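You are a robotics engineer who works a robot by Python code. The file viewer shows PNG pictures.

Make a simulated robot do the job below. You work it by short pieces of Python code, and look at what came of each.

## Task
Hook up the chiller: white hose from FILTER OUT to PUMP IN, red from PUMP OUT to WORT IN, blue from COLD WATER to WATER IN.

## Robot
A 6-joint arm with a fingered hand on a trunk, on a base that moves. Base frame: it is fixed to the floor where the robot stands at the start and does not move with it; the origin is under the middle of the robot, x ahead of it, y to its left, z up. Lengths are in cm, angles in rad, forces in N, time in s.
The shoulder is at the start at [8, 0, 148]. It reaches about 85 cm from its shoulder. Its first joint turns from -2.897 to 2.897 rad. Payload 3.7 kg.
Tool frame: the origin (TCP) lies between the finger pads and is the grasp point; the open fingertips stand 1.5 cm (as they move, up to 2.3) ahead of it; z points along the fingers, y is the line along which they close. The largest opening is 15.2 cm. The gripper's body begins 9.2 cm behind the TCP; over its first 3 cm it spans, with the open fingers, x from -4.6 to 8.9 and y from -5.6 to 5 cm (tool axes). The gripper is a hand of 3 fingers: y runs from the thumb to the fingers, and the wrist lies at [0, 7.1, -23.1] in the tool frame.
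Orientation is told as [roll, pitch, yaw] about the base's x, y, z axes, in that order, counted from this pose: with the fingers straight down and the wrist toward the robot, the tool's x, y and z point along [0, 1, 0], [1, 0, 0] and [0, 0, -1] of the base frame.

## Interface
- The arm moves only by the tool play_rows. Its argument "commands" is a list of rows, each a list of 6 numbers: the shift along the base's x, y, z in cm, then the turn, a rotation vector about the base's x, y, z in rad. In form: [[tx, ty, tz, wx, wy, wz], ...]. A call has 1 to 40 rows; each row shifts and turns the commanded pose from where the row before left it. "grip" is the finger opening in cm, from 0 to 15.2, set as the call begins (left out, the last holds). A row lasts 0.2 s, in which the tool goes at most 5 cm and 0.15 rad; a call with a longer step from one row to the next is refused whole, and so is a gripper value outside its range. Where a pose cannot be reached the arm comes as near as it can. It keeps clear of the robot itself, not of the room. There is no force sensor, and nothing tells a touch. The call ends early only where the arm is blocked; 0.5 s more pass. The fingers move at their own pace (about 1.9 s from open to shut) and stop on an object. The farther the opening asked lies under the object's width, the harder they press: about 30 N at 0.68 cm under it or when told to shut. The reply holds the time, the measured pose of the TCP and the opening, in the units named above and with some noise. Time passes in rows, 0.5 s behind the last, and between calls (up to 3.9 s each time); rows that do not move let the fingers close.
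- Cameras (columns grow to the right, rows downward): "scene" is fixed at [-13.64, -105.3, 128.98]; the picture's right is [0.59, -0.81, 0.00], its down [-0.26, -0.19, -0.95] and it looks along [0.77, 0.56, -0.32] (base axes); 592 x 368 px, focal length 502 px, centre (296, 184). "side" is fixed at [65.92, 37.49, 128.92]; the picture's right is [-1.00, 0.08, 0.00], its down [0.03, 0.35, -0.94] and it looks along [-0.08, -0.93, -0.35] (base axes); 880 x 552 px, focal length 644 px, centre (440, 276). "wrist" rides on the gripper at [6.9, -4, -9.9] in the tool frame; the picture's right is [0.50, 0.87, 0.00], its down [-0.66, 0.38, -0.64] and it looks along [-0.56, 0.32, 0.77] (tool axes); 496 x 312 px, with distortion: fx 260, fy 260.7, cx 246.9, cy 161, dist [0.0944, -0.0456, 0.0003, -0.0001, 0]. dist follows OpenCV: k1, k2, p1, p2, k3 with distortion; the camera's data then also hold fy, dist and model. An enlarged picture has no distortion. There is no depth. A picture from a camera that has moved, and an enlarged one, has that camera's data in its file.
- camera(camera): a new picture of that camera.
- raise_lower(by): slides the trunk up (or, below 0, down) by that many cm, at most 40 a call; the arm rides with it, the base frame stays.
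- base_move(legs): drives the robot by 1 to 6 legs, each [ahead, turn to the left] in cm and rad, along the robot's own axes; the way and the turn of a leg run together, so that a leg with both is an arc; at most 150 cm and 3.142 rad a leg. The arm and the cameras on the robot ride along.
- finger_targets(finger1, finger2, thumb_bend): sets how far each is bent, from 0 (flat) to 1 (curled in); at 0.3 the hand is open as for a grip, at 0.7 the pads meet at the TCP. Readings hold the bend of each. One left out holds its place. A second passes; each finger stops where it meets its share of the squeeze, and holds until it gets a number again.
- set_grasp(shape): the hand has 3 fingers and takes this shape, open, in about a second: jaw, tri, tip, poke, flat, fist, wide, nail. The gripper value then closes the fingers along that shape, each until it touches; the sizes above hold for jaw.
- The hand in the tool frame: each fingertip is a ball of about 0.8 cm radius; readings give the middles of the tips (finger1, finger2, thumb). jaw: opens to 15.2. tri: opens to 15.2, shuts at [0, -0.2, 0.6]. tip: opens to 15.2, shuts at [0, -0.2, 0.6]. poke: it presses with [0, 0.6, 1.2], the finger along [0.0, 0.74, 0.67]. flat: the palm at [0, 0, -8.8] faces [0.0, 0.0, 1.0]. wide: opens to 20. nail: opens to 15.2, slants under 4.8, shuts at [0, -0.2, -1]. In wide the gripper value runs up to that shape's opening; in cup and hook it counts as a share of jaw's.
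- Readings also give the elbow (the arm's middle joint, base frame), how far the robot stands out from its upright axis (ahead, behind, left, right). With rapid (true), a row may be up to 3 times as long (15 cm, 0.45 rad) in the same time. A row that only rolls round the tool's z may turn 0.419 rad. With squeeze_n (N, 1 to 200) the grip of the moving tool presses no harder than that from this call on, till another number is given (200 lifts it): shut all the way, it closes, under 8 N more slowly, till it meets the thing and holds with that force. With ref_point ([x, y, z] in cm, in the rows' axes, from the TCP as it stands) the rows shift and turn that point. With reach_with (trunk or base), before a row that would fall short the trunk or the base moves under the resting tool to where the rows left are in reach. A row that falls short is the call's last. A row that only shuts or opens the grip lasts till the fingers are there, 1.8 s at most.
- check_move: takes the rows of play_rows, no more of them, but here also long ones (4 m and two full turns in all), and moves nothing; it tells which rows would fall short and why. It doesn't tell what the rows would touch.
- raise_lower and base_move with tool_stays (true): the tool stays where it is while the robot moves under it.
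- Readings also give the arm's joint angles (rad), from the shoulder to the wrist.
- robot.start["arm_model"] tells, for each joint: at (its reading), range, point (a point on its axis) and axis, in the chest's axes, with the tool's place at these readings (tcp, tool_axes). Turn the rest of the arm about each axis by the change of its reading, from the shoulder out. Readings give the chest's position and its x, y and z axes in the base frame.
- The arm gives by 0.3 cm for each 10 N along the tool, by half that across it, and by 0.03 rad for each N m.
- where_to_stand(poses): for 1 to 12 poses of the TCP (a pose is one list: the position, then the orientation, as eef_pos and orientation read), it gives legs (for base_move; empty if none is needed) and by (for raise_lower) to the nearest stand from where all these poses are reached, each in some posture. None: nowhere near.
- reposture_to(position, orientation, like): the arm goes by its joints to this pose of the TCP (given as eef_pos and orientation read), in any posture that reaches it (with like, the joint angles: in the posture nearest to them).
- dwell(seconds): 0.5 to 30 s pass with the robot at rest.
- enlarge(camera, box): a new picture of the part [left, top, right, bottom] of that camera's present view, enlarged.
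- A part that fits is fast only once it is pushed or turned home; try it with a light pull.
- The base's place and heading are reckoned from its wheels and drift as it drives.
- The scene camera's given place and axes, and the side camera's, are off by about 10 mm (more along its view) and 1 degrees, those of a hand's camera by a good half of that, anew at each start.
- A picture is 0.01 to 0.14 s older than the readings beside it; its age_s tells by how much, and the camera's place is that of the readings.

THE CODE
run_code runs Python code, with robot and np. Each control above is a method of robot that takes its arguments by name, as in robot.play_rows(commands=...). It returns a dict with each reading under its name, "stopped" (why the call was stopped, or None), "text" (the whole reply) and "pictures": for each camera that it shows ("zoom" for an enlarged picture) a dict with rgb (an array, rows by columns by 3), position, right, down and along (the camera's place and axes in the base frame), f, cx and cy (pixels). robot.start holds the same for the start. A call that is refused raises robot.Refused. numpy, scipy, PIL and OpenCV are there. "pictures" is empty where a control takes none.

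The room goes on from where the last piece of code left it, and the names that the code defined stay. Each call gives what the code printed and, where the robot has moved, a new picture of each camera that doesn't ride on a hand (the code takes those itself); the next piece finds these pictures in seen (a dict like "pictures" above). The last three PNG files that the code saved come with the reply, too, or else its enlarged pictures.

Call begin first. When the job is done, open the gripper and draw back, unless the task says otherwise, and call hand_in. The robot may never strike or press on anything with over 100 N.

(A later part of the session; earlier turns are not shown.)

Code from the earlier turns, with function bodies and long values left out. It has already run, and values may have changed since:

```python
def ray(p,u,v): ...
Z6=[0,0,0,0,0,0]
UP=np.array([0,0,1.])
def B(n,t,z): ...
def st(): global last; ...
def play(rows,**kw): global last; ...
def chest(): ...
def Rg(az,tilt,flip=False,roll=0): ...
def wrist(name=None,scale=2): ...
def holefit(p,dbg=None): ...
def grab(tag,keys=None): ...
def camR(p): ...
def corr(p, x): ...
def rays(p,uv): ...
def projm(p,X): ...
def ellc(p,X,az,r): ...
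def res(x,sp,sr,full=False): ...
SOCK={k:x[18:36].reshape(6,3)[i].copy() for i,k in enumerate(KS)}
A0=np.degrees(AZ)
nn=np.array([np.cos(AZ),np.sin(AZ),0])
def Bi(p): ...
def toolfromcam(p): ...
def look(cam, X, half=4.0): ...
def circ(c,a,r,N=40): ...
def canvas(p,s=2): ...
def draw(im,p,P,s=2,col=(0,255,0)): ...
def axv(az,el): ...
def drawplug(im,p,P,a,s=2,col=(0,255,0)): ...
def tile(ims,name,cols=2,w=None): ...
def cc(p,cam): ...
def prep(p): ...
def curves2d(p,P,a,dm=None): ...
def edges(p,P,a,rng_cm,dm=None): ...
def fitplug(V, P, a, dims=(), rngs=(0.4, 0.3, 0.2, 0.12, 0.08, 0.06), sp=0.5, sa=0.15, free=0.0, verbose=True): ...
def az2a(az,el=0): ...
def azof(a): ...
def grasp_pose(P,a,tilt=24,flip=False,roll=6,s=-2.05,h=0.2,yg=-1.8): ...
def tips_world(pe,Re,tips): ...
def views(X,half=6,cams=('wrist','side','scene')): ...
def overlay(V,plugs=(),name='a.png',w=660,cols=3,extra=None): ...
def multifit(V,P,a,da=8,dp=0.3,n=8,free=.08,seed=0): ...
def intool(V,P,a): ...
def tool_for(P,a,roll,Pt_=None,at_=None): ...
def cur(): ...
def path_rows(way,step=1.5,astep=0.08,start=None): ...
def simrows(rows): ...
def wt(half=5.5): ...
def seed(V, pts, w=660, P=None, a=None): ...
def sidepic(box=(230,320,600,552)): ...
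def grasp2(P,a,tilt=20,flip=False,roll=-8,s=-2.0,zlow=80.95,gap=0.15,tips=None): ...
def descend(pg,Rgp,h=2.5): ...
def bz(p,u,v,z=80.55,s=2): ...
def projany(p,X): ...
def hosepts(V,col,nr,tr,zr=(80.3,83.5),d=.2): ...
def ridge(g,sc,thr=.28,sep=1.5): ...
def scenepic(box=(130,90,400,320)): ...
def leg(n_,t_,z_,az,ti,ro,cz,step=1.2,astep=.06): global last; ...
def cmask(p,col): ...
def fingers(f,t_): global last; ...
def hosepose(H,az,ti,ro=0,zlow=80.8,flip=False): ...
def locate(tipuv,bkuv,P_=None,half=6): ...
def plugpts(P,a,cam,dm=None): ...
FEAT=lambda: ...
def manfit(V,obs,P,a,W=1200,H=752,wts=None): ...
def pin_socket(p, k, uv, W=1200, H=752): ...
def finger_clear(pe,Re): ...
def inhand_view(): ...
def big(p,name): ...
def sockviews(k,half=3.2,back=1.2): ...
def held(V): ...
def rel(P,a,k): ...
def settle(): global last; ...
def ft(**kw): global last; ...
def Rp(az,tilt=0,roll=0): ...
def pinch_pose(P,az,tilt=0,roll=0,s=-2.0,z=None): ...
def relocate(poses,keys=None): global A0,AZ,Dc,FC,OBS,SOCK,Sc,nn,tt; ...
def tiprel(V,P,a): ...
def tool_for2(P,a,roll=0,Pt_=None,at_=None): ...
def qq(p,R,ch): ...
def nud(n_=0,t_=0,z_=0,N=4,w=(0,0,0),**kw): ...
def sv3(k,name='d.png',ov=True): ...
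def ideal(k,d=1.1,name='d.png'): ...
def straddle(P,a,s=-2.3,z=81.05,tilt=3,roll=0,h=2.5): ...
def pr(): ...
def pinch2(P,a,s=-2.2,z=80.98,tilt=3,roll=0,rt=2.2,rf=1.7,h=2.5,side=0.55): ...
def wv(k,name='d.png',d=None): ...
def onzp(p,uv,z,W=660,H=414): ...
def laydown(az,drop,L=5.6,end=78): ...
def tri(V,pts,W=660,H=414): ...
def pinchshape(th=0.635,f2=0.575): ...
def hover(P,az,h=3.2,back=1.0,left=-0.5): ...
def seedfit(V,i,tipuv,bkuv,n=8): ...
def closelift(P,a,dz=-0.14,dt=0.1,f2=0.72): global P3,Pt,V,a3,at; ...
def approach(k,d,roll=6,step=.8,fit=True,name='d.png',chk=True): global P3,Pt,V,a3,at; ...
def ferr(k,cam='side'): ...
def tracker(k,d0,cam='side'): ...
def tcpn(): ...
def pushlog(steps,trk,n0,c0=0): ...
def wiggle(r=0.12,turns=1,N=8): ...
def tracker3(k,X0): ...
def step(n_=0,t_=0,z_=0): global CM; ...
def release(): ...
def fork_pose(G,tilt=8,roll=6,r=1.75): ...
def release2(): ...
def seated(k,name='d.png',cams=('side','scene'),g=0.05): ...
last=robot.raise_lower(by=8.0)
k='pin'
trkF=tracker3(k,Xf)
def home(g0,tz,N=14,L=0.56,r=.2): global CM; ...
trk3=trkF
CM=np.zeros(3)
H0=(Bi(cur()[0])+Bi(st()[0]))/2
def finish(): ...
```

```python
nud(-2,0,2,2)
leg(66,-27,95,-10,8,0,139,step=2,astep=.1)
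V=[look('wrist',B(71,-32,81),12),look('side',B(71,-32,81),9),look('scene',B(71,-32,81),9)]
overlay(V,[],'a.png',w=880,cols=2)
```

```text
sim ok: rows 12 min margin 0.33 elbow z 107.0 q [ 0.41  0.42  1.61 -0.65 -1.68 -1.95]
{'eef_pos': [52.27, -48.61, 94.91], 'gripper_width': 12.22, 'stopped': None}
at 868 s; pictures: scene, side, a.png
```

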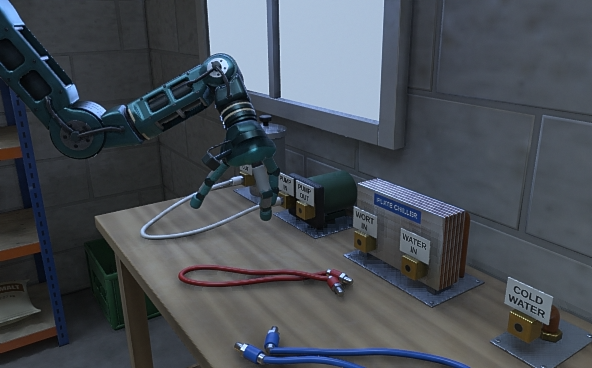

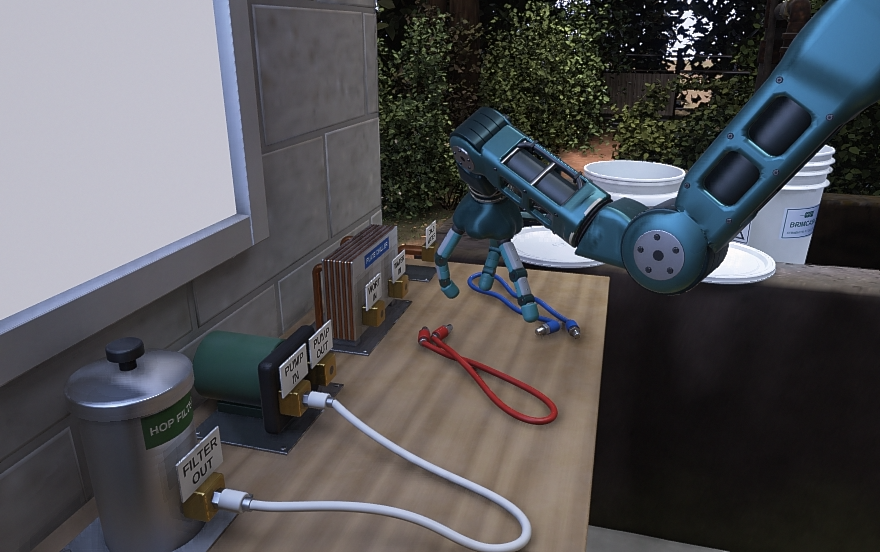

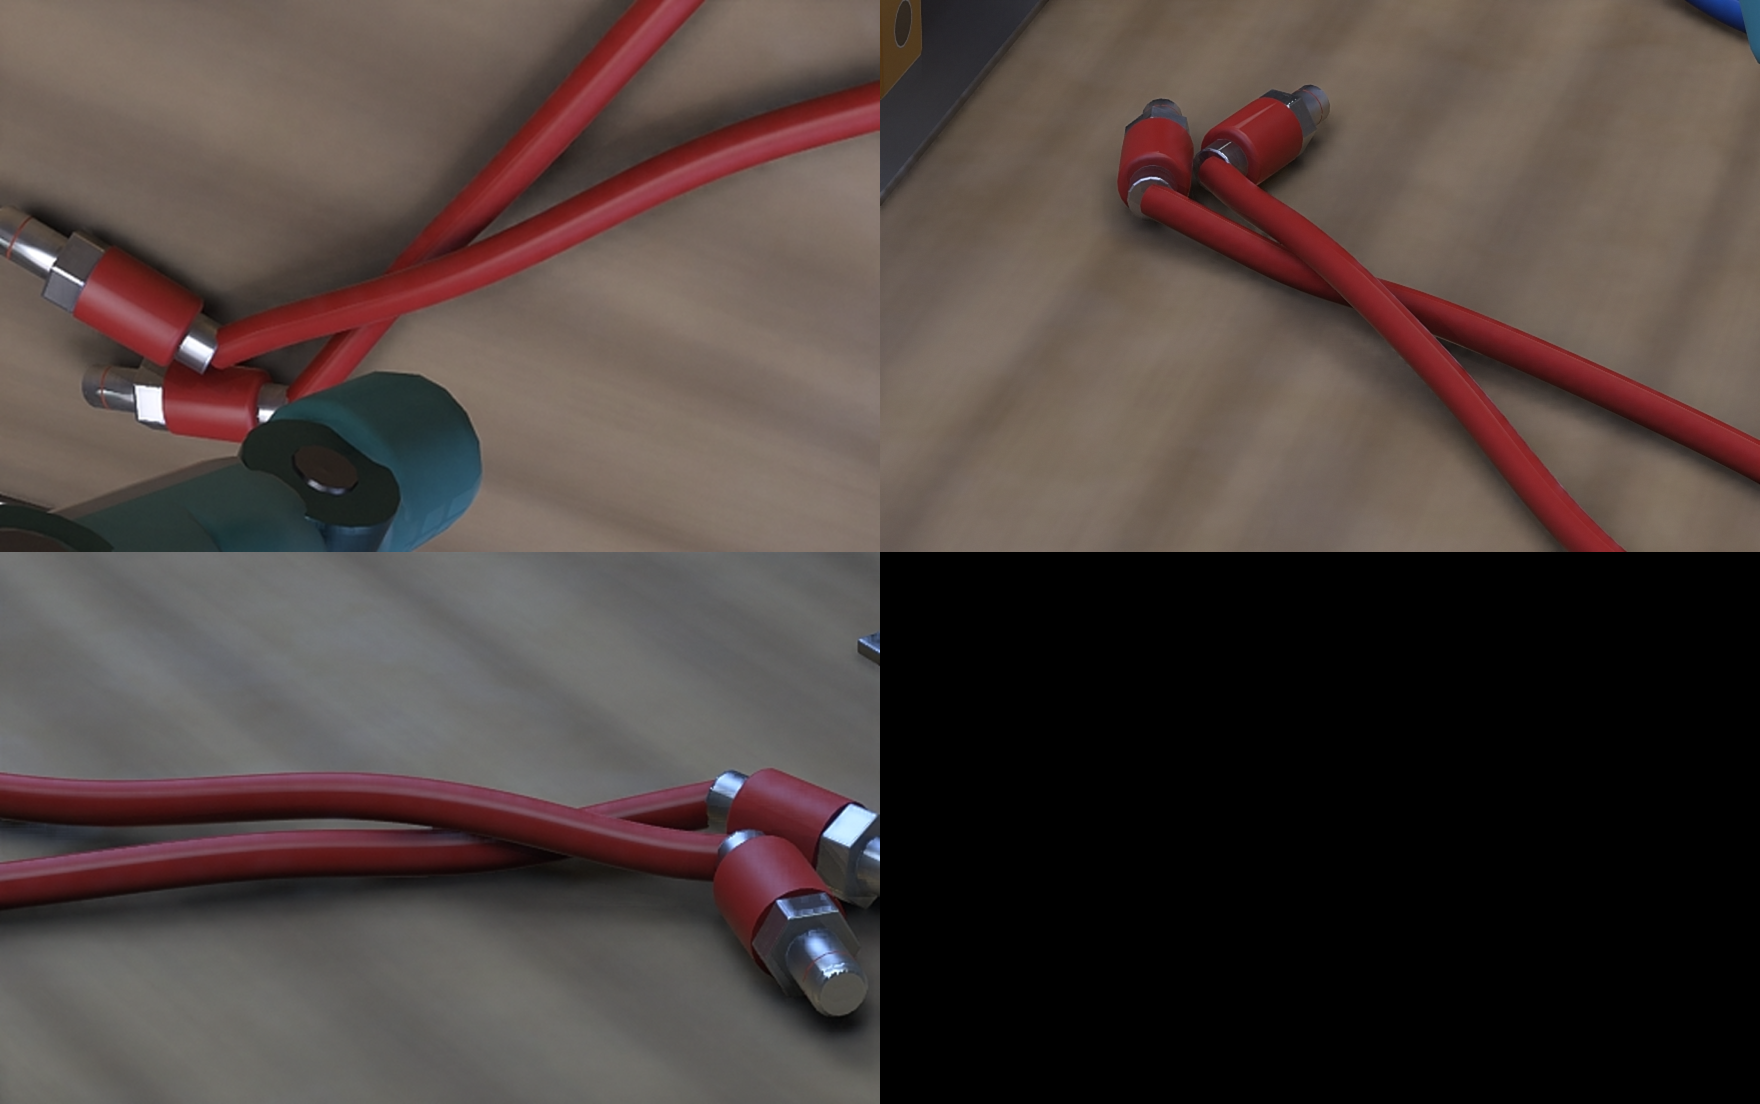

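```python
def curve3(V,i,pi,j,pj,W=880,H=552):
    from scipy.interpolate import interp1d
    pj=np.array(pj,float);s=np.r_[0,np.cumsum(np.linalg.norm(np.diff(pj,axis=0),axis=1))];f=interp1d(s,pj,axis=0,kind='quadratic' if len(pj)>2 else 'linear');Q=f(np.linspace(0,s[-1],300))
    def rr(p,uv):
        h,w=p['rgb'].shape[:2];o,d=ray(p,(uv[0]%W+.5)*w/W-.5,(uv[1]%H+.5)*h/H-.5);return o,d/np.linalg.norm(d)
    out=[]
    for uv in pi:
        o,d=rr(V[i],uv);best=None
        for q in Q:
            o2,d2=rr(V[j],q);c=np.cross(d,d2);e=abs((o2-o)@c)/np.linalg.norm(c)
            if best is None or e<best[0]:
                t_=np.linalg.lstsq(np.c_[d,-d2],o2-o,rcond=None)[0];best=(e,o+t_[0]*d)
        out.append(best[1]);print(Bi(best[1]),'e %.2f'%best[0])
    return np.array(out)
U=curve3(V,0,[(230,345),(300,322),(360,306),(410,290),(460,270),(520,241),(600,197),(700,150),(800,120)],2,[(0,800),(120,804),(240,797),(340,793),(420,802),(500,817),(580,835),(650,848),(715,858)])
print()
Lw=curve3(V,0,[(305,385),(345,345),(430,250),(480,200),(560,125),(650,30)],2,[(0,884),(150,866),(300,854),(420,853),(520,845),(620,822),(705,805)])
```

```text
[ 75.09 -36.59  81.27] e 0.22
[ 73.8  -34.95  81.08] e 0.00
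[ 72.64 -33.54  81.2 ] e 0.01
[ 71.58 -32.4   81.39] e 0.01
[ 70.47 -31.35  81.57] e 0.01
[ 69.18 -30.18  81.6 ] e 0.00
[ 67.61 -28.75  81.32] e 0.02
[ 65.94 -26.97  80.9 ] e 0.01
[ 64.65 -25.11  80.53] e 0.02

[ 75.67 -34.58  81.17] e 0.00
[ 74.19 -33.78  80.87] e 0.02
[ 70.82 -32.22  80.59] e 0.01
[ 69.02 -31.35  80.75] e 0.02
[ 66.63 -30.07  80.78] e 0.00
[ 64.11 -28.87  80.71] e 0.02
at 868 s; pictures: none, as the robot has not moved
```

```python
play([Z6],squeeze_n=20);fingers(0.70,0.575)
H=B(71.4,-32.2,81.42)
pg,R=hosepose(H,-45,0,zlow=81.4)
lf=np.cross(UP,az2a(-45))
rows=path_rows([(pg+5*UP,R)],step=2,astep=.1)
if simrows(rows+[[0,0,-1,0,0,0]]*5):
    play(rows)
    V=[look('wrist',H+UP,7),look('side',H+UP,5),look('scene',H+UP,5)]
    overlay(V,[],'a.png',w=880,cols=2)
```

```text
{'gripper_width': 2.32, 'bend': [0.69, 0.7, 0.57], 'fingertips': [[0.8, 0.49, 0.68], [-0.72, 0.36, 0.58], [-0.02, -3.36, 0.56]]}
[[ 72.23 -30.26  81.4 ]
 [ 73.21 -31.42  81.5 ]
 [ 70.08 -33.56  81.52]]
IK fails at [ 71.45 -30.53  88.19] [ 0.42  1.11  0.03 -0.67 -1.37 -1.06]
at 871 s; pictures: scene, side
```

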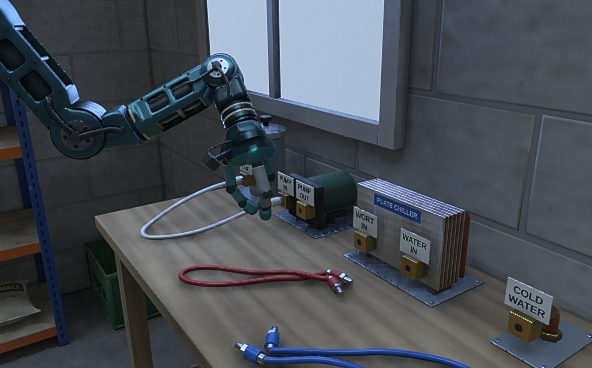

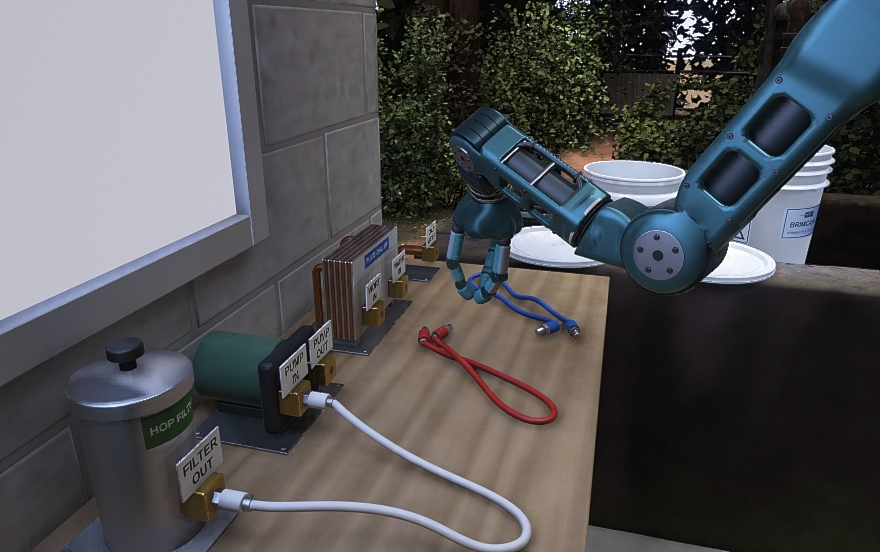

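```python
import io,contextlib
def feas(p,R,cz):
    dz=chest()[3]-cz;p0,R0=st()
    rows=path_rows([(p0+dz*UP,R0),(p+(dz+5)*UP,R),(p+dz*UP,R)],step=2,astep=.1)
    b=io.StringIO()
    with contextlib.redirect_stdout(b):ok=simrows(rows)
    return ok,b.getvalue().strip()
for cz in(132,127,122):
    for az,ti in((-45,0),(-38,0),(-38,10),(-45,10)):
        with contextlib.redirect_stdout(io.StringIO()):p,R=hosepose(H,az,ti,zlow=81.4)
        print(cz,az,ti,feas(p,R,cz))
```

```text
132 -45 0 (False, 'IK fails at [ 72.35 -31.09  93.91] [ 0.42  1.08  0.28 -0.64 -1.64 -1.16]')
132 -38 0 (False, 'IK fails at [ 72.22 -30.97  92.24] [ 0.42  1.08  0.23 -0.67 -1.52 -1.21]')
132 -38 10 (True, 'sim ok: rows 13 min margin 0.15 elbow z 109.6 q [ 0.4   0.77  0.75 -0.71 -1.57 -1.22]')
132 -45 10 (True, 'sim ok: rows 14 min margin 0.15 elbow z 109.6 q [ 0.4   0.85  0.59 -0.7  -1.58 -1.08]')
127 -45 0 (False, 'IK fails at [ 72.35 -31.09  93.91] [ 0.42  1.11  0.22 -0.64 -1.61 -1.14]')
127 -38 0 (True, 'sim ok: rows 15 min margin 0.04 elbow z 109.7 q [ 0.42  0.99  0.48 -0.68 -1.65 -1.32]')
127 -38 10 (True, 'sim ok: rows 15 min margin 0.04 elbow z 109.7 q [ 0.4   0.75  0.98 -0.72 -1.73 -1.36]')
127 -45 10 (True, 'sim ok: rows 16 min margin 0.04 elbow z 109.7 q [ 0.4   0.8   0.87 -0.72 -1.77 -1.23]')
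122 -45 0 (False, 'IK fails at [ 65.92 -27.13 109.91] [ 0.41  0.66  1.83 -0.74 -2.01 -2.26]')
122 -38 0 (False, 'IK fails at [ 65.92 -27.13 109.91] [ 0.41  0.66  1.83 -0.74 -2.01 -2.26]')
122 -38 10 (False, 'IK fails at [ 65.92 -27.13 109.91] [ 0.41  0.66  1.83 -0.74 -2.01 -2.26]')
122 -45 10 (False, 'IK fails at [ 65.92 -27.13 109.91] [ 0.41  0.66  1.83 -0.74 -2.01 -2.26]')
at 871 s; pictures: none, as the robot has not moved
```

```python
pg,R=hosepose(H,-41,10,zlow=81.3)
b_=Bi(pg);print(b_)
leg(b_[0],b_[1],b_[2]+3.5,-41,10,0,131,step=2,astep=.1)
V=[look('wrist',H+UP,7),look('side',H+UP,5),look('scene',H+UP,5)]
overlay(V,[],'a.png',w=880,cols=2,extra=[np.array([H-2*az2a(-45),H+2*az2a(-45)])])
```

```text
[[ 72.11 -30.22  81.3 ]
 [ 73.14 -31.29  81.66]
 [ 70.18 -33.64  81.56]]
[ 72.29 -31.03  82.11]
sim ok: rows 6 min margin 0.27 elbow z 110.1 q [ 0.4   0.77  0.91 -0.72 -1.73 -1.29]
{'eef_pos': [56.72, -54.25, 85.66], 'gripper_width': 2.32, 'stopped': None}
at 875 s; pictures: scene, side, a.png
```

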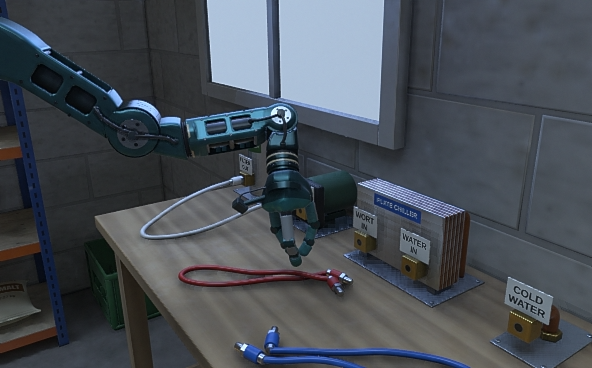

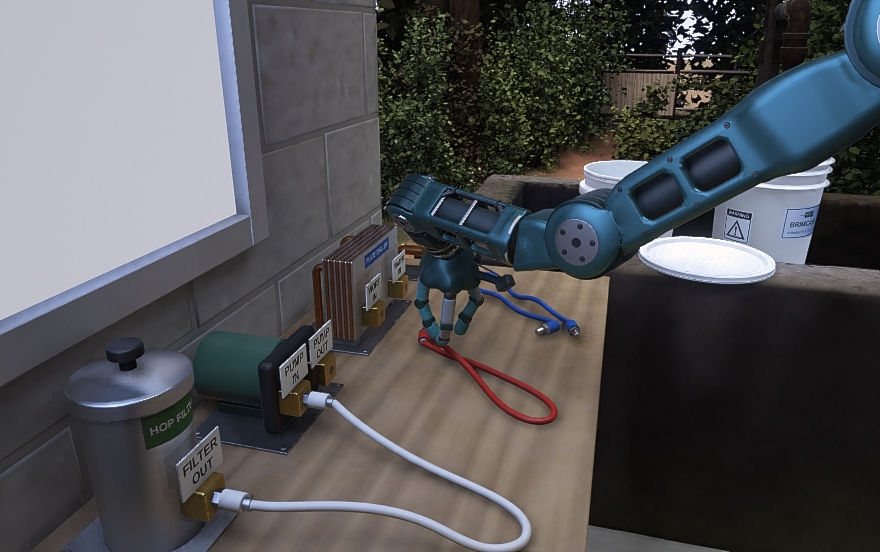

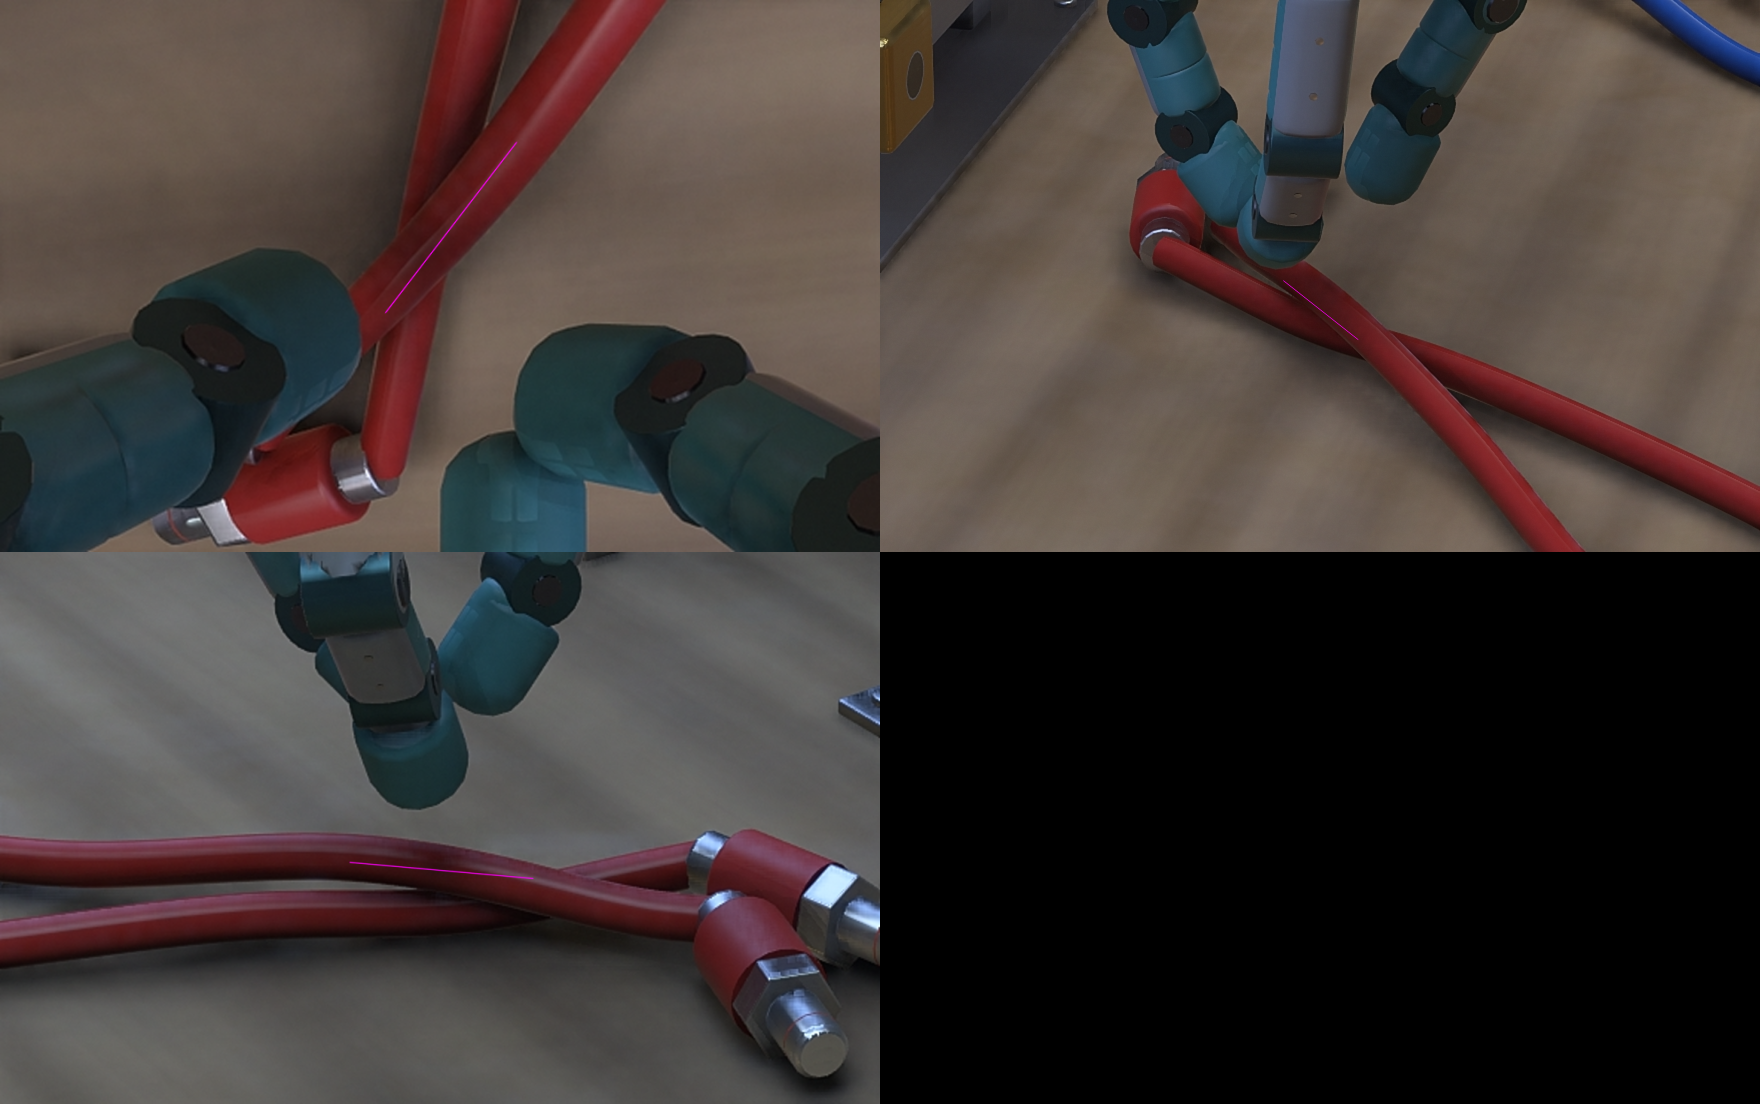

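```python
lf=np.cross(UP,az2a(-43))
descend(pg,R,h=2.5)
play([[*(-lf*0.25),0,0,0]]*2)
ft(thumb_bend=0.73);settle();print(last['bend'],last['fingertips'],last['gripper_width'])
nud(0,0,2.5,4)
V=[look('wrist',H+2*UP,8),look('side',H+2*UP,7),look('scene',H+2*UP,7)]
overlay(V,[],'a.png',w=880,cols=2)
```

```text
at [ 57.   -54.52  84.69] err [ 0.18 -0.11  0.08] aerr [-0.002, 0.008, -0.004] q [0.396, 0.785, 0.0, 0.84, -0.723, -1.689, -1.253] chz 131.11
off [-0.17  0.02 -0.01]
[0.69, 0.69, 0.68] [[0.82, 0.5, 0.64], [-0.78, 0.54, 0.65], [0.04, -1.82, 0.86]] 0.9
at 880 s; pictures: scene, side, a.png
```

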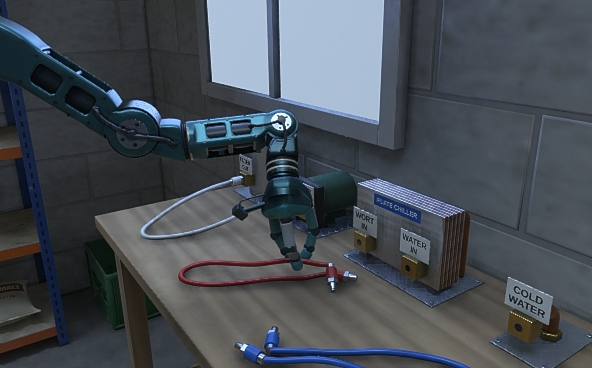

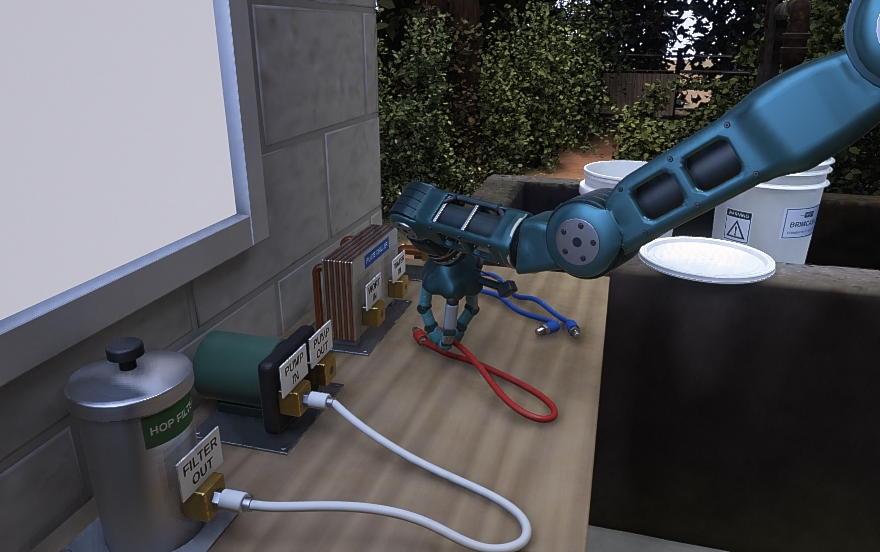

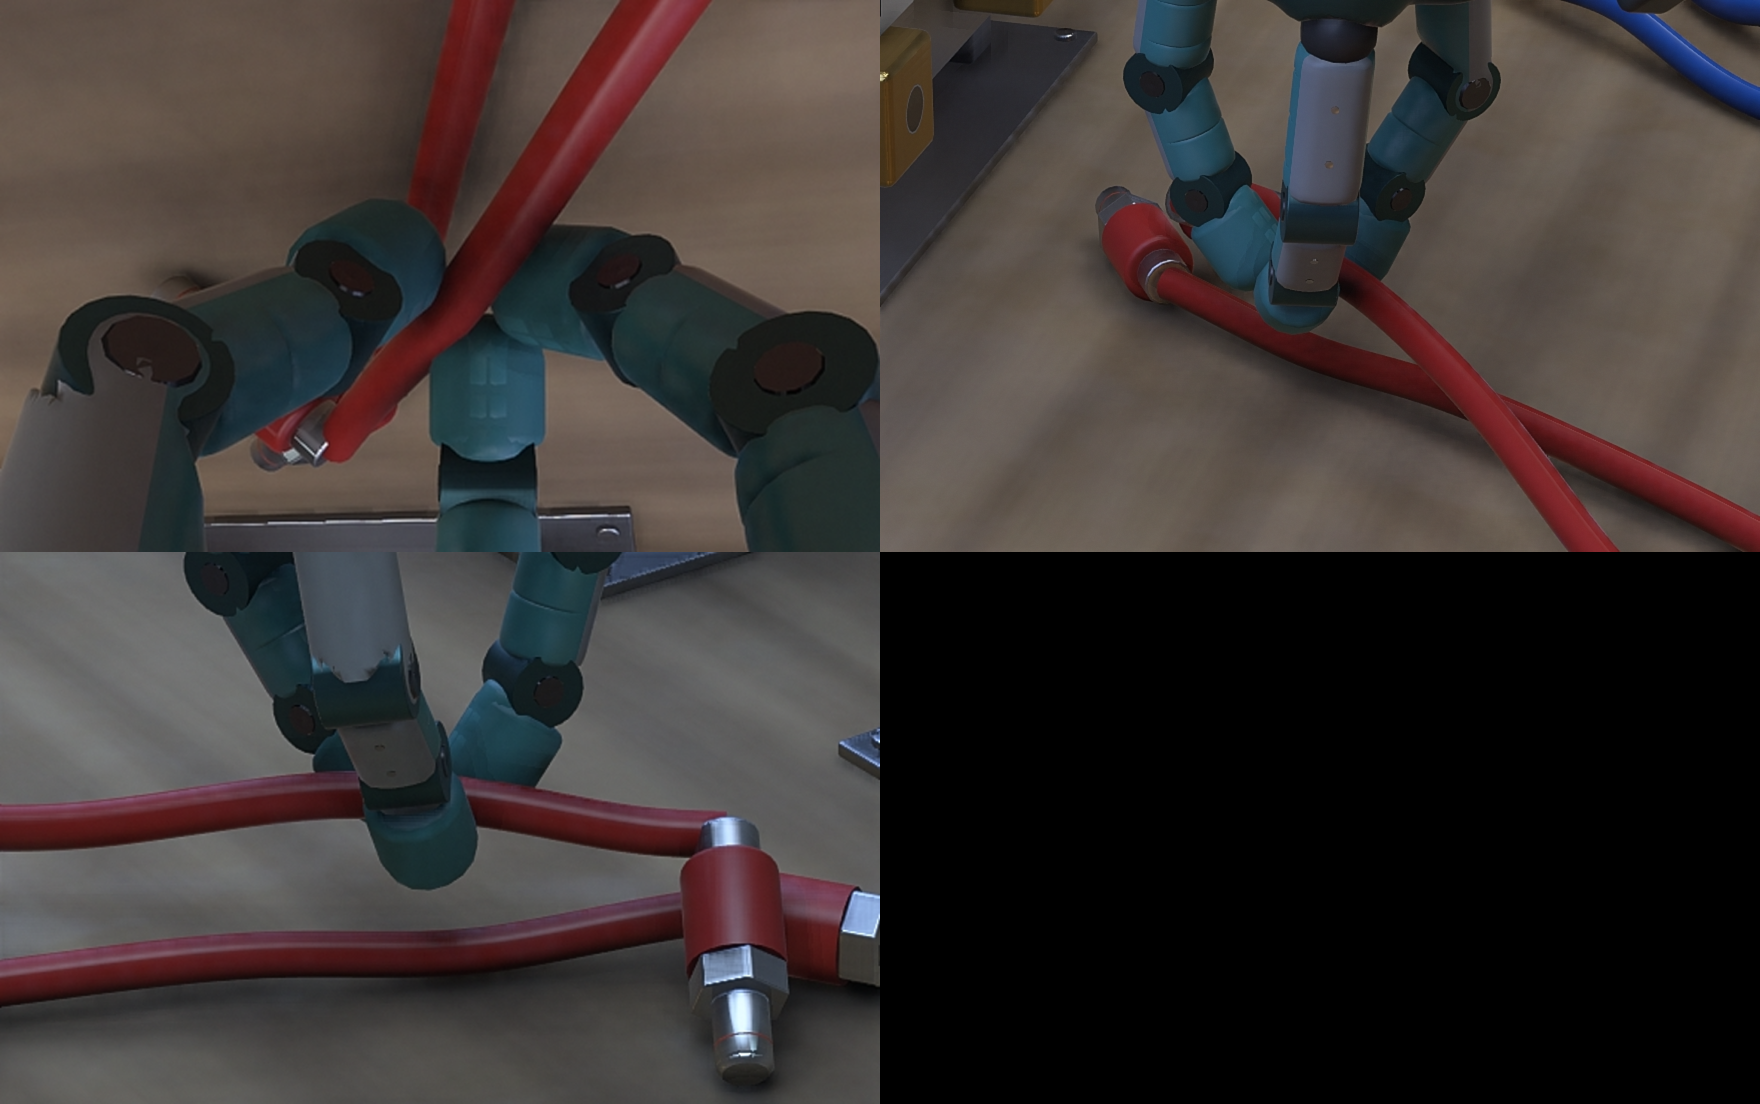

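```python
last=robot.raise_lower(by=7.0)
print(Bi(st()[0]))
rows=path_rows([(B(72.5,-22,91.8),Rg(A0-20,8)),(B(73.5,-14.3,91.8),Rg(A0+0,5))],step=1.0,astep=.04)
if simrows(rows):play(rows)
last=robot.dwell(seconds=1.5);print(last['bend'],last['gripper_width'])
X=B(79,-15,86)
V=views(X,8);overlay(V,[],'a.png')
```

```text
[ 71.97 -31.45  91.57]
sim ok: rows 19 min margin 0.28 elbow z 110.2 q [ 0.1   0.53  1.35 -0.69 -1.68 -1.79]
[0.69, 0.69, 0.68] 0.93
at 888 s; pictures: scene, side, a.png
```

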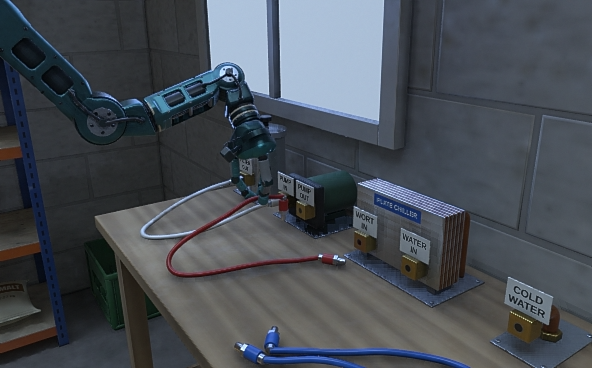

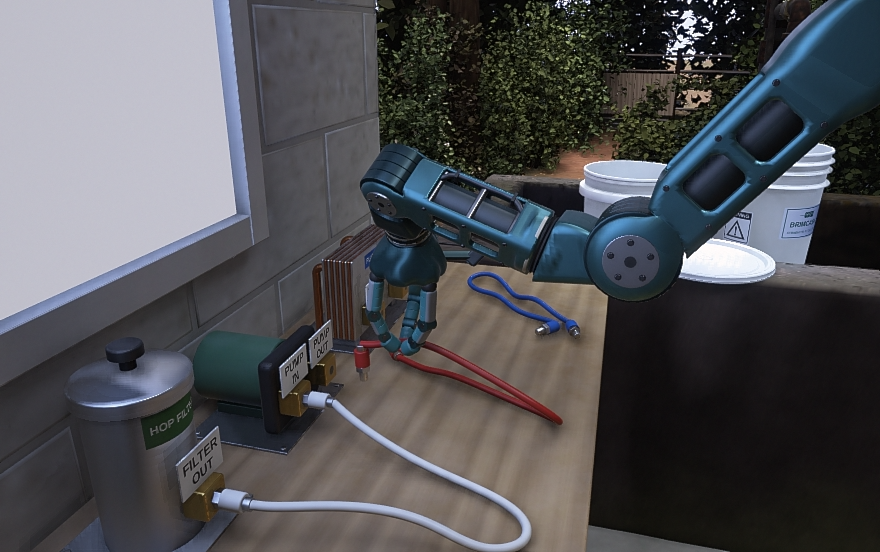

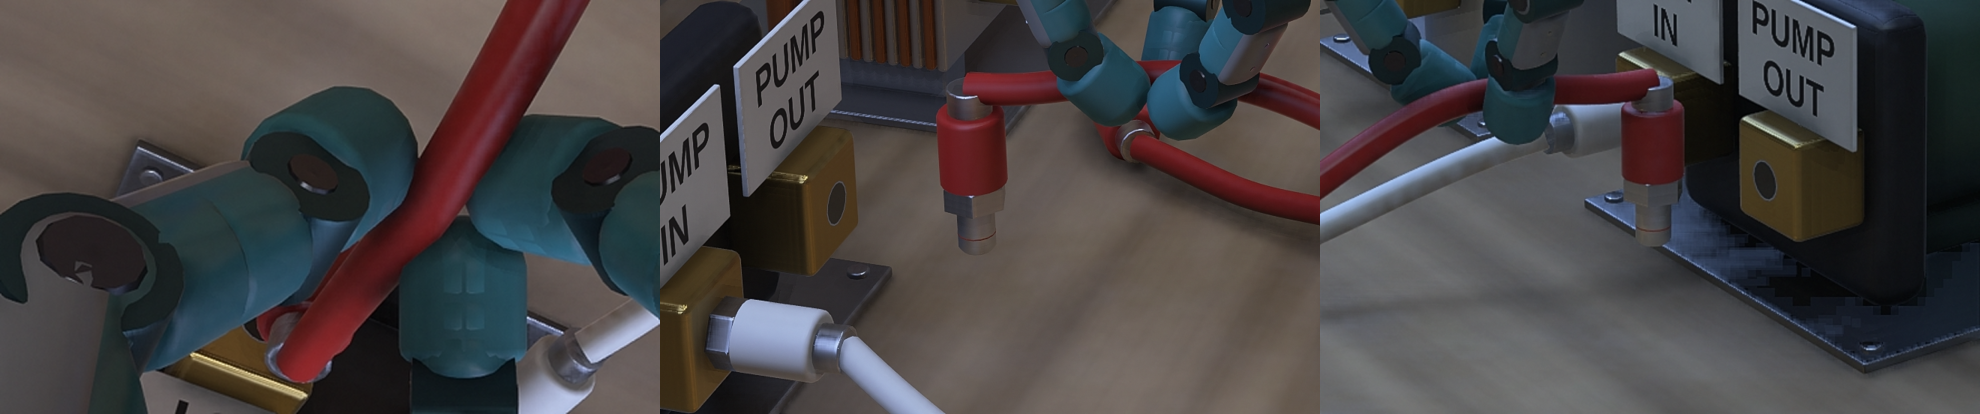

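```python
T=tri(V,[(1,(977,247)),(2,(1653,241))]);print(Bi(T))
nud(79.6-Bi(T)[0],-15.5-Bi(T)[1],0,2);last=robot.dwell(seconds=1.0)
rows=laydown(0,T[2]-80.05+0.1)
if simrows(rows):
    play(rows);print(Bi(st()[0]));print(tips_world(*cur(),np.array(last['fingertips'])))
    V=views(B(76,-15.5,81),8);overlay(V,[],'a.png')
```

```text
[ 79.32 -14.71  84.66]
sim ok: rows 11 min margin 0.40 elbow z 106.8 q [ 0.14  0.34  1.32 -0.68 -1.47 -1.68]
[ 68.24 -15.34  82.67]
[[ 67.46 -14.81  82.05]
 [ 69.17 -14.79  82.16]
 [ 68.27 -17.13  81.9 ]]
at 893 s; pictures: scene, side, a.png
```

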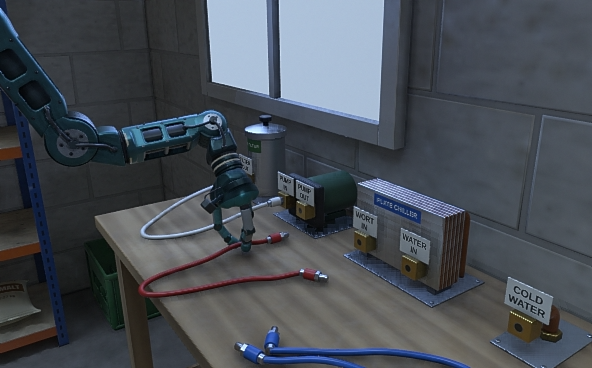

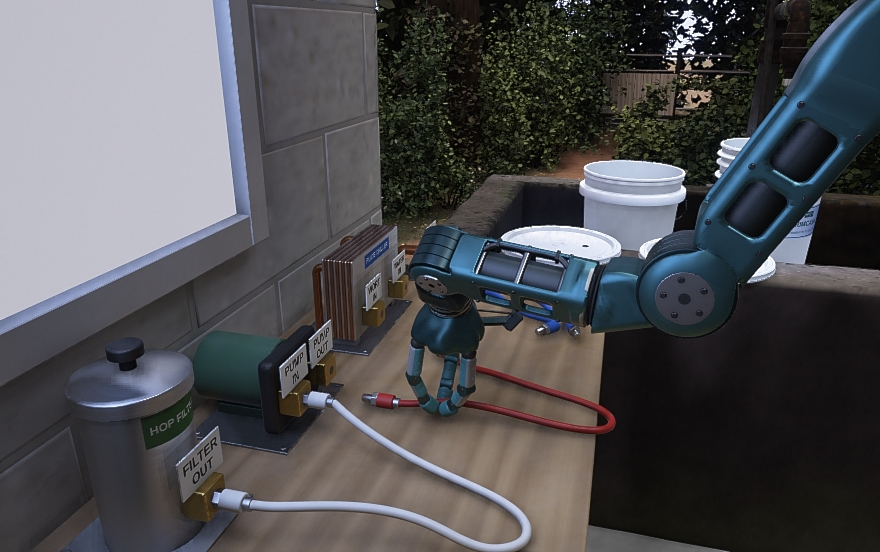

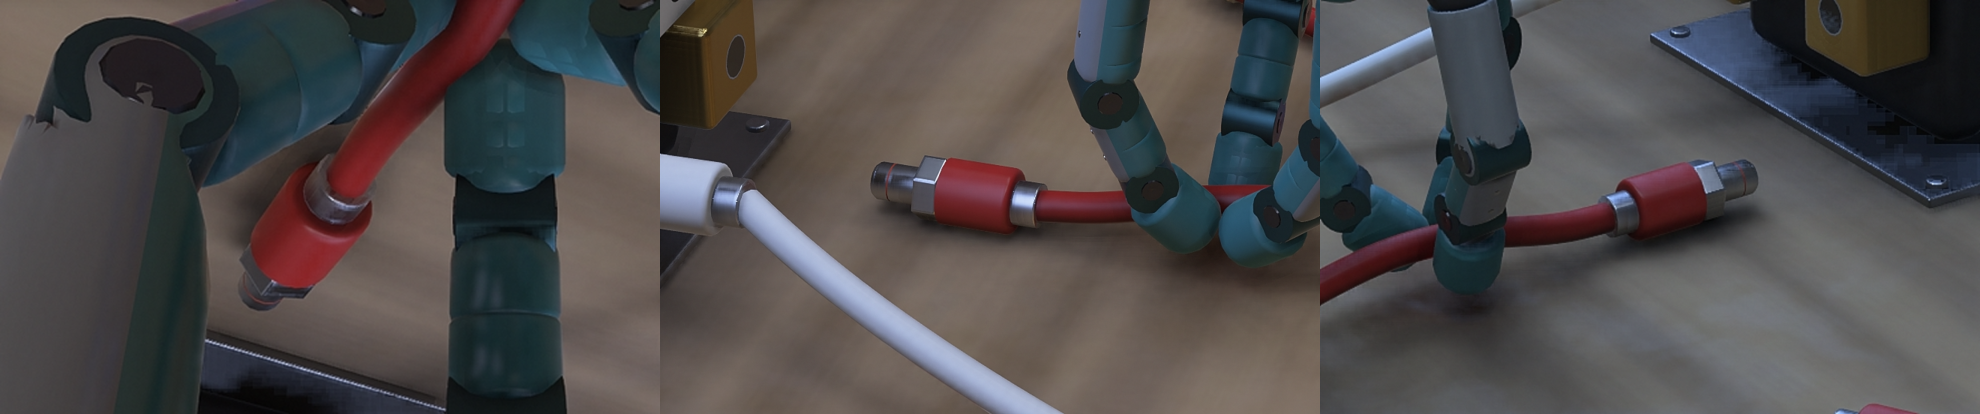

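```python
nud(0.5,0,-0.7,2)
ft(thumb_bend=0.55);nud(0,.4,0,2);nud(0,0,4.5,4)
pinchshape()
V=views(B(76.5,-15.5,81),6,('side','scene'))
overlay(V,[],'a.png')
P2,a2=multifit(V,B(78,-15.5,81.13),nn,da=6,dp=.4,n=12)
overlay(V,[(P2,a2)],'b.png')
```

```text
bend [0.02, 0.57, 0.63] f2 r 3.30 z 0.59  th r 2.20 z 0.58  gap 4.74 [[-2.91, 1.56, 0.59], [-0.03, -2.2, 0.58]]
score 23.4 P [ 77.79 -16.24  80.7 ] az 2.5 el -0.5 n [9, 29] off [-0.0, 0.0, 0.0, 0.0] {}
at 902 s; pictures: scene, side, a.png, b.png
```

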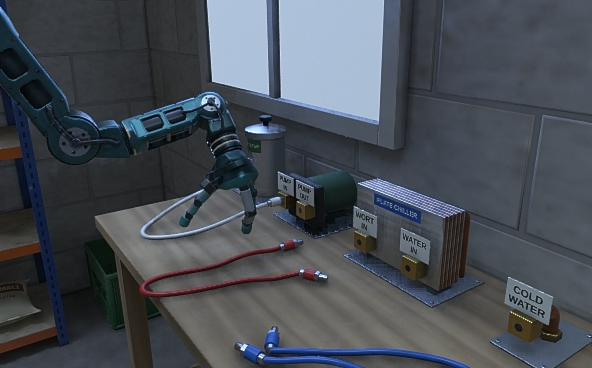

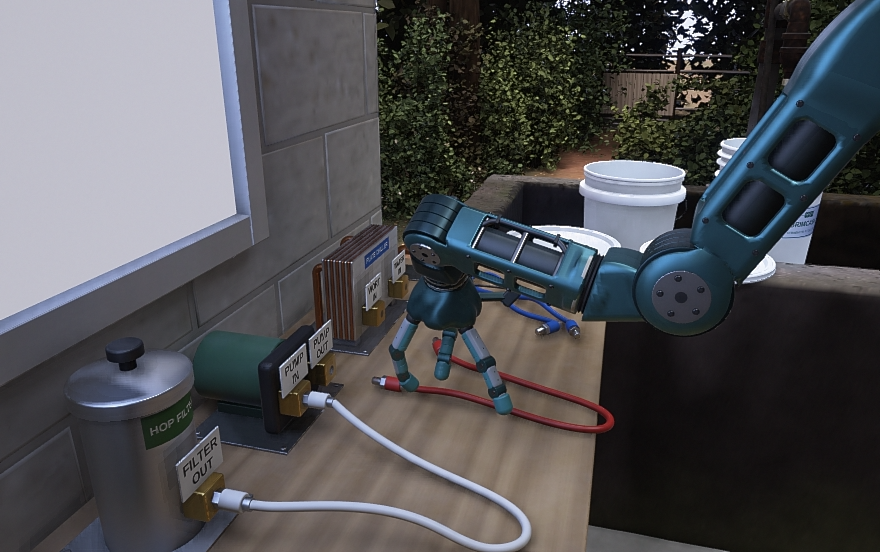

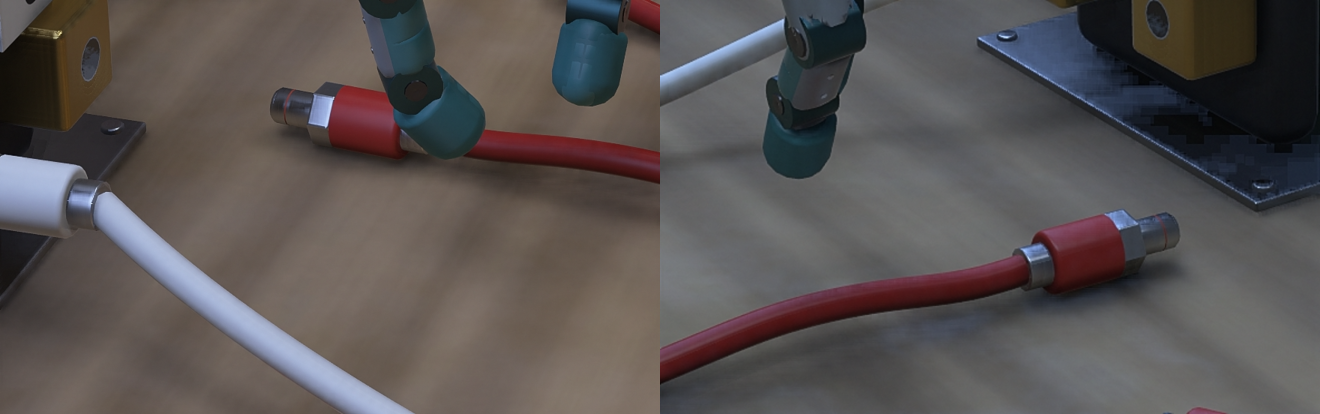

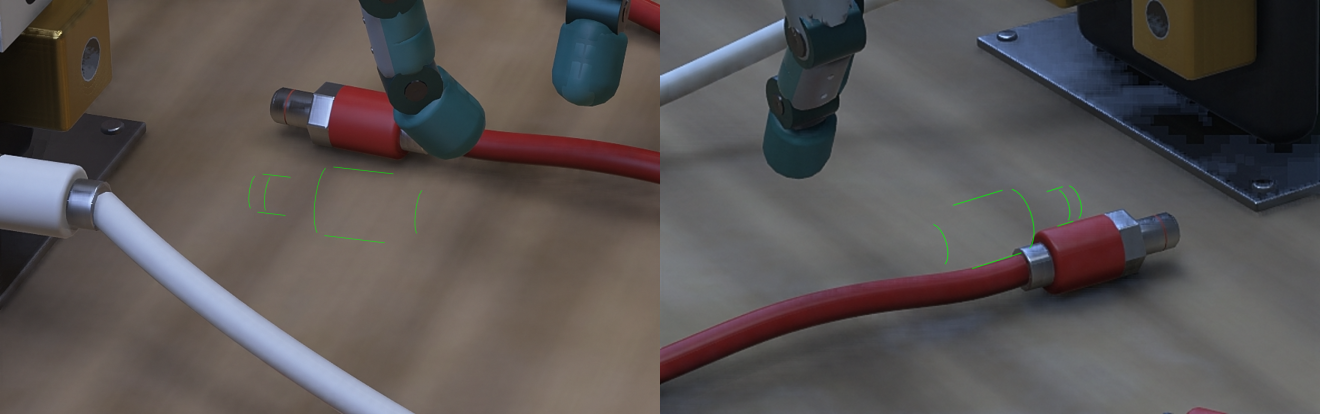

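```python
P2,a2=seedfit(V,1,(1176,229),(1022,269))
if hover(P2,azof(a2)-A0):
    V=views(P2-1.2*a2,5.5)
    P2,a2=multifit(V,P2,a2,da=4,dp=.2,n=8)
    overlay(V,[(P2,a2)],'a.png')
```

```text
score 133.9 P [ 78.67 -20.67  81.23] az -3.2 el 0.0 n [73, 90] off [-0.09, -0.01, -0.08, 0.01] {}
sim ok: rows 6 min margin 0.49 elbow z 107.4 q [ 0.3   0.52  1.11 -0.46 -1.16 -2.12]
score 148.9 P [ 78.69 -20.53  81.24] az -4.1 el -0.6 n [28, 80, 74] off [-0.0, 0.02, -0.01, -0.06, 0.0, 0.06] {}
at 904 s; pictures: scene, side, a.png
```

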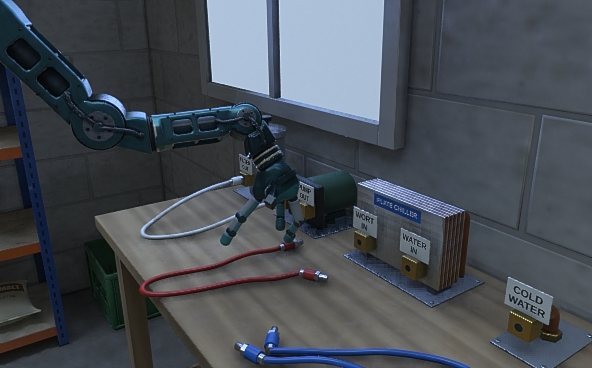

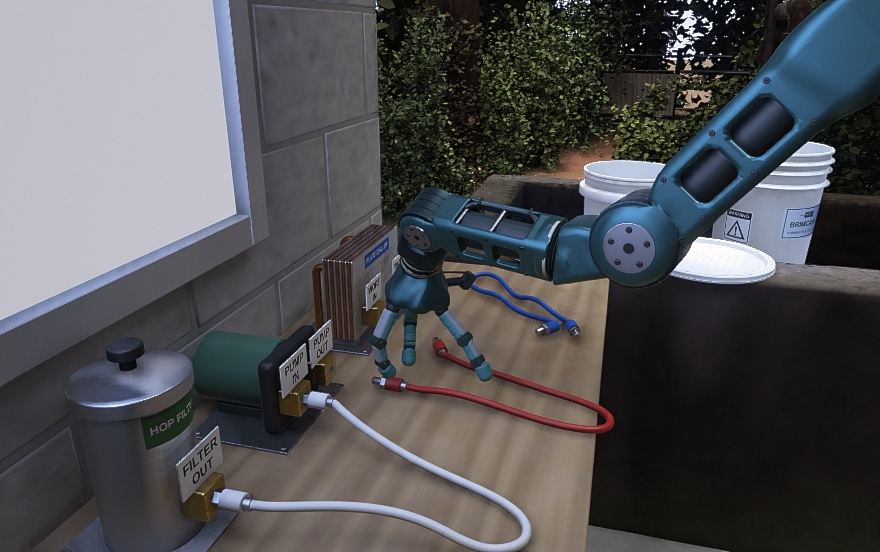

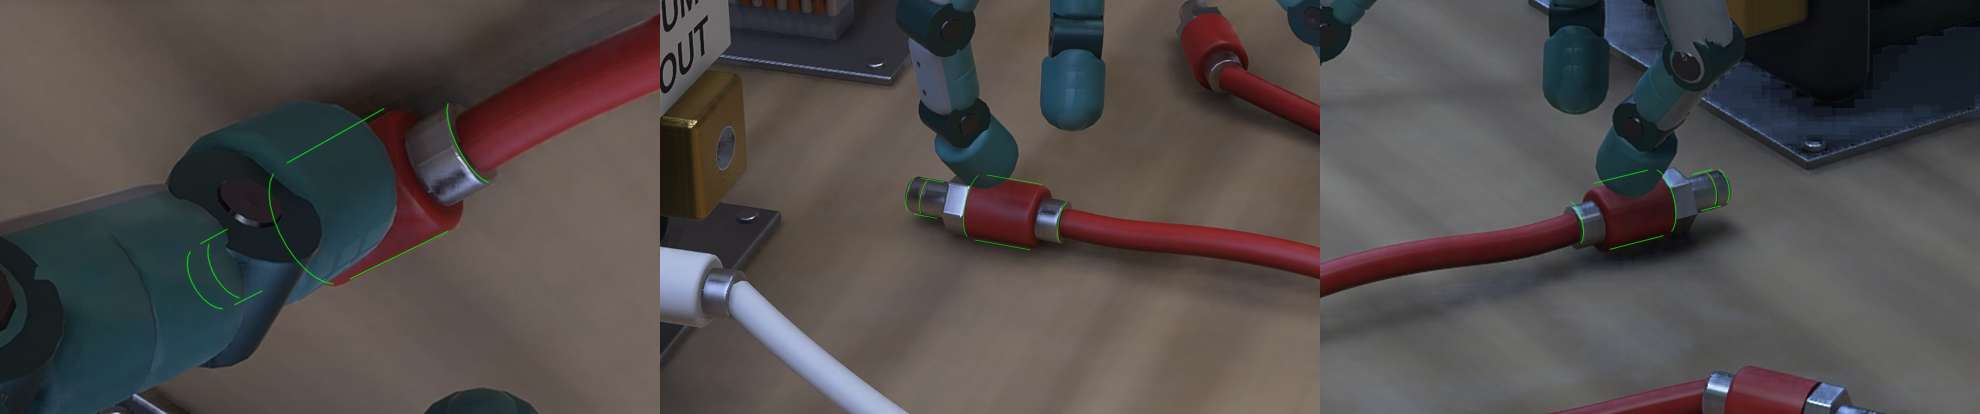

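```python
r_=pinch2(P2,a2,s=-2.45,z=81.15,tilt=5,roll=6,rt=2.15,rf=1.75)
if r_ is not None:closelift(P2,a2)
```

```text
sim ok: rows 1 min margin 0.90 elbow z 110.6 q [ 0.3   0.55  1.03 -0.47 -1.11 -2.11]
dz -3.4 off [0.03 0.05 0.04]
[[ 63.88 -18.62  81.99]
 [ 77.42 -17.48  81.57]
 [ 76.13 -21.9   81.03]]
bend [0.0, 0.68, 0.64] f2 r 1.16 z 0.69  th r 2.39 z 0.91  gap 3.17 [[-0.98, 0.62, 0.69], [-0.02, -2.39, 0.91]]
bend [0.0, 0.67, 0.61] f2 r 1.21 z 0.75  th r 2.28 z 0.49  gap 3.05 [[-1.07, 0.57, 0.75], [-0.02, -2.28, 0.49]]
[[ 63.84 -18.52  82.02]
 [ 76.14 -18.94  81.09]
 [ 76.23 -21.99  81.08]]
bend [0.0, 0.67, 0.61] f2 r 1.34 z 0.77  th r 2.28 z 0.49  gap 3.21 [[-1.13, 0.72, 0.77], [-0.02, -2.28, 0.49]]
score 93.3 P [ 78.49 -20.28  82.48] az -2.8 el 3.4 n [46, 44, 35] off [0.04, 0.08, 0.03, -0.09, -0.03, 0.06] {}
in tool [-2.78 -1.74  0.71] [-0.906, -0.422, 0.03]
  s -14.75 lat 1.19 up 1.71  r 2.08
  s -2.53 lat 1.54 up 0.02  r 1.54
  s -2.28 lat -1.66 up -0.01  r 1.66
at 911 s; pictures: scene, side, a.png
```

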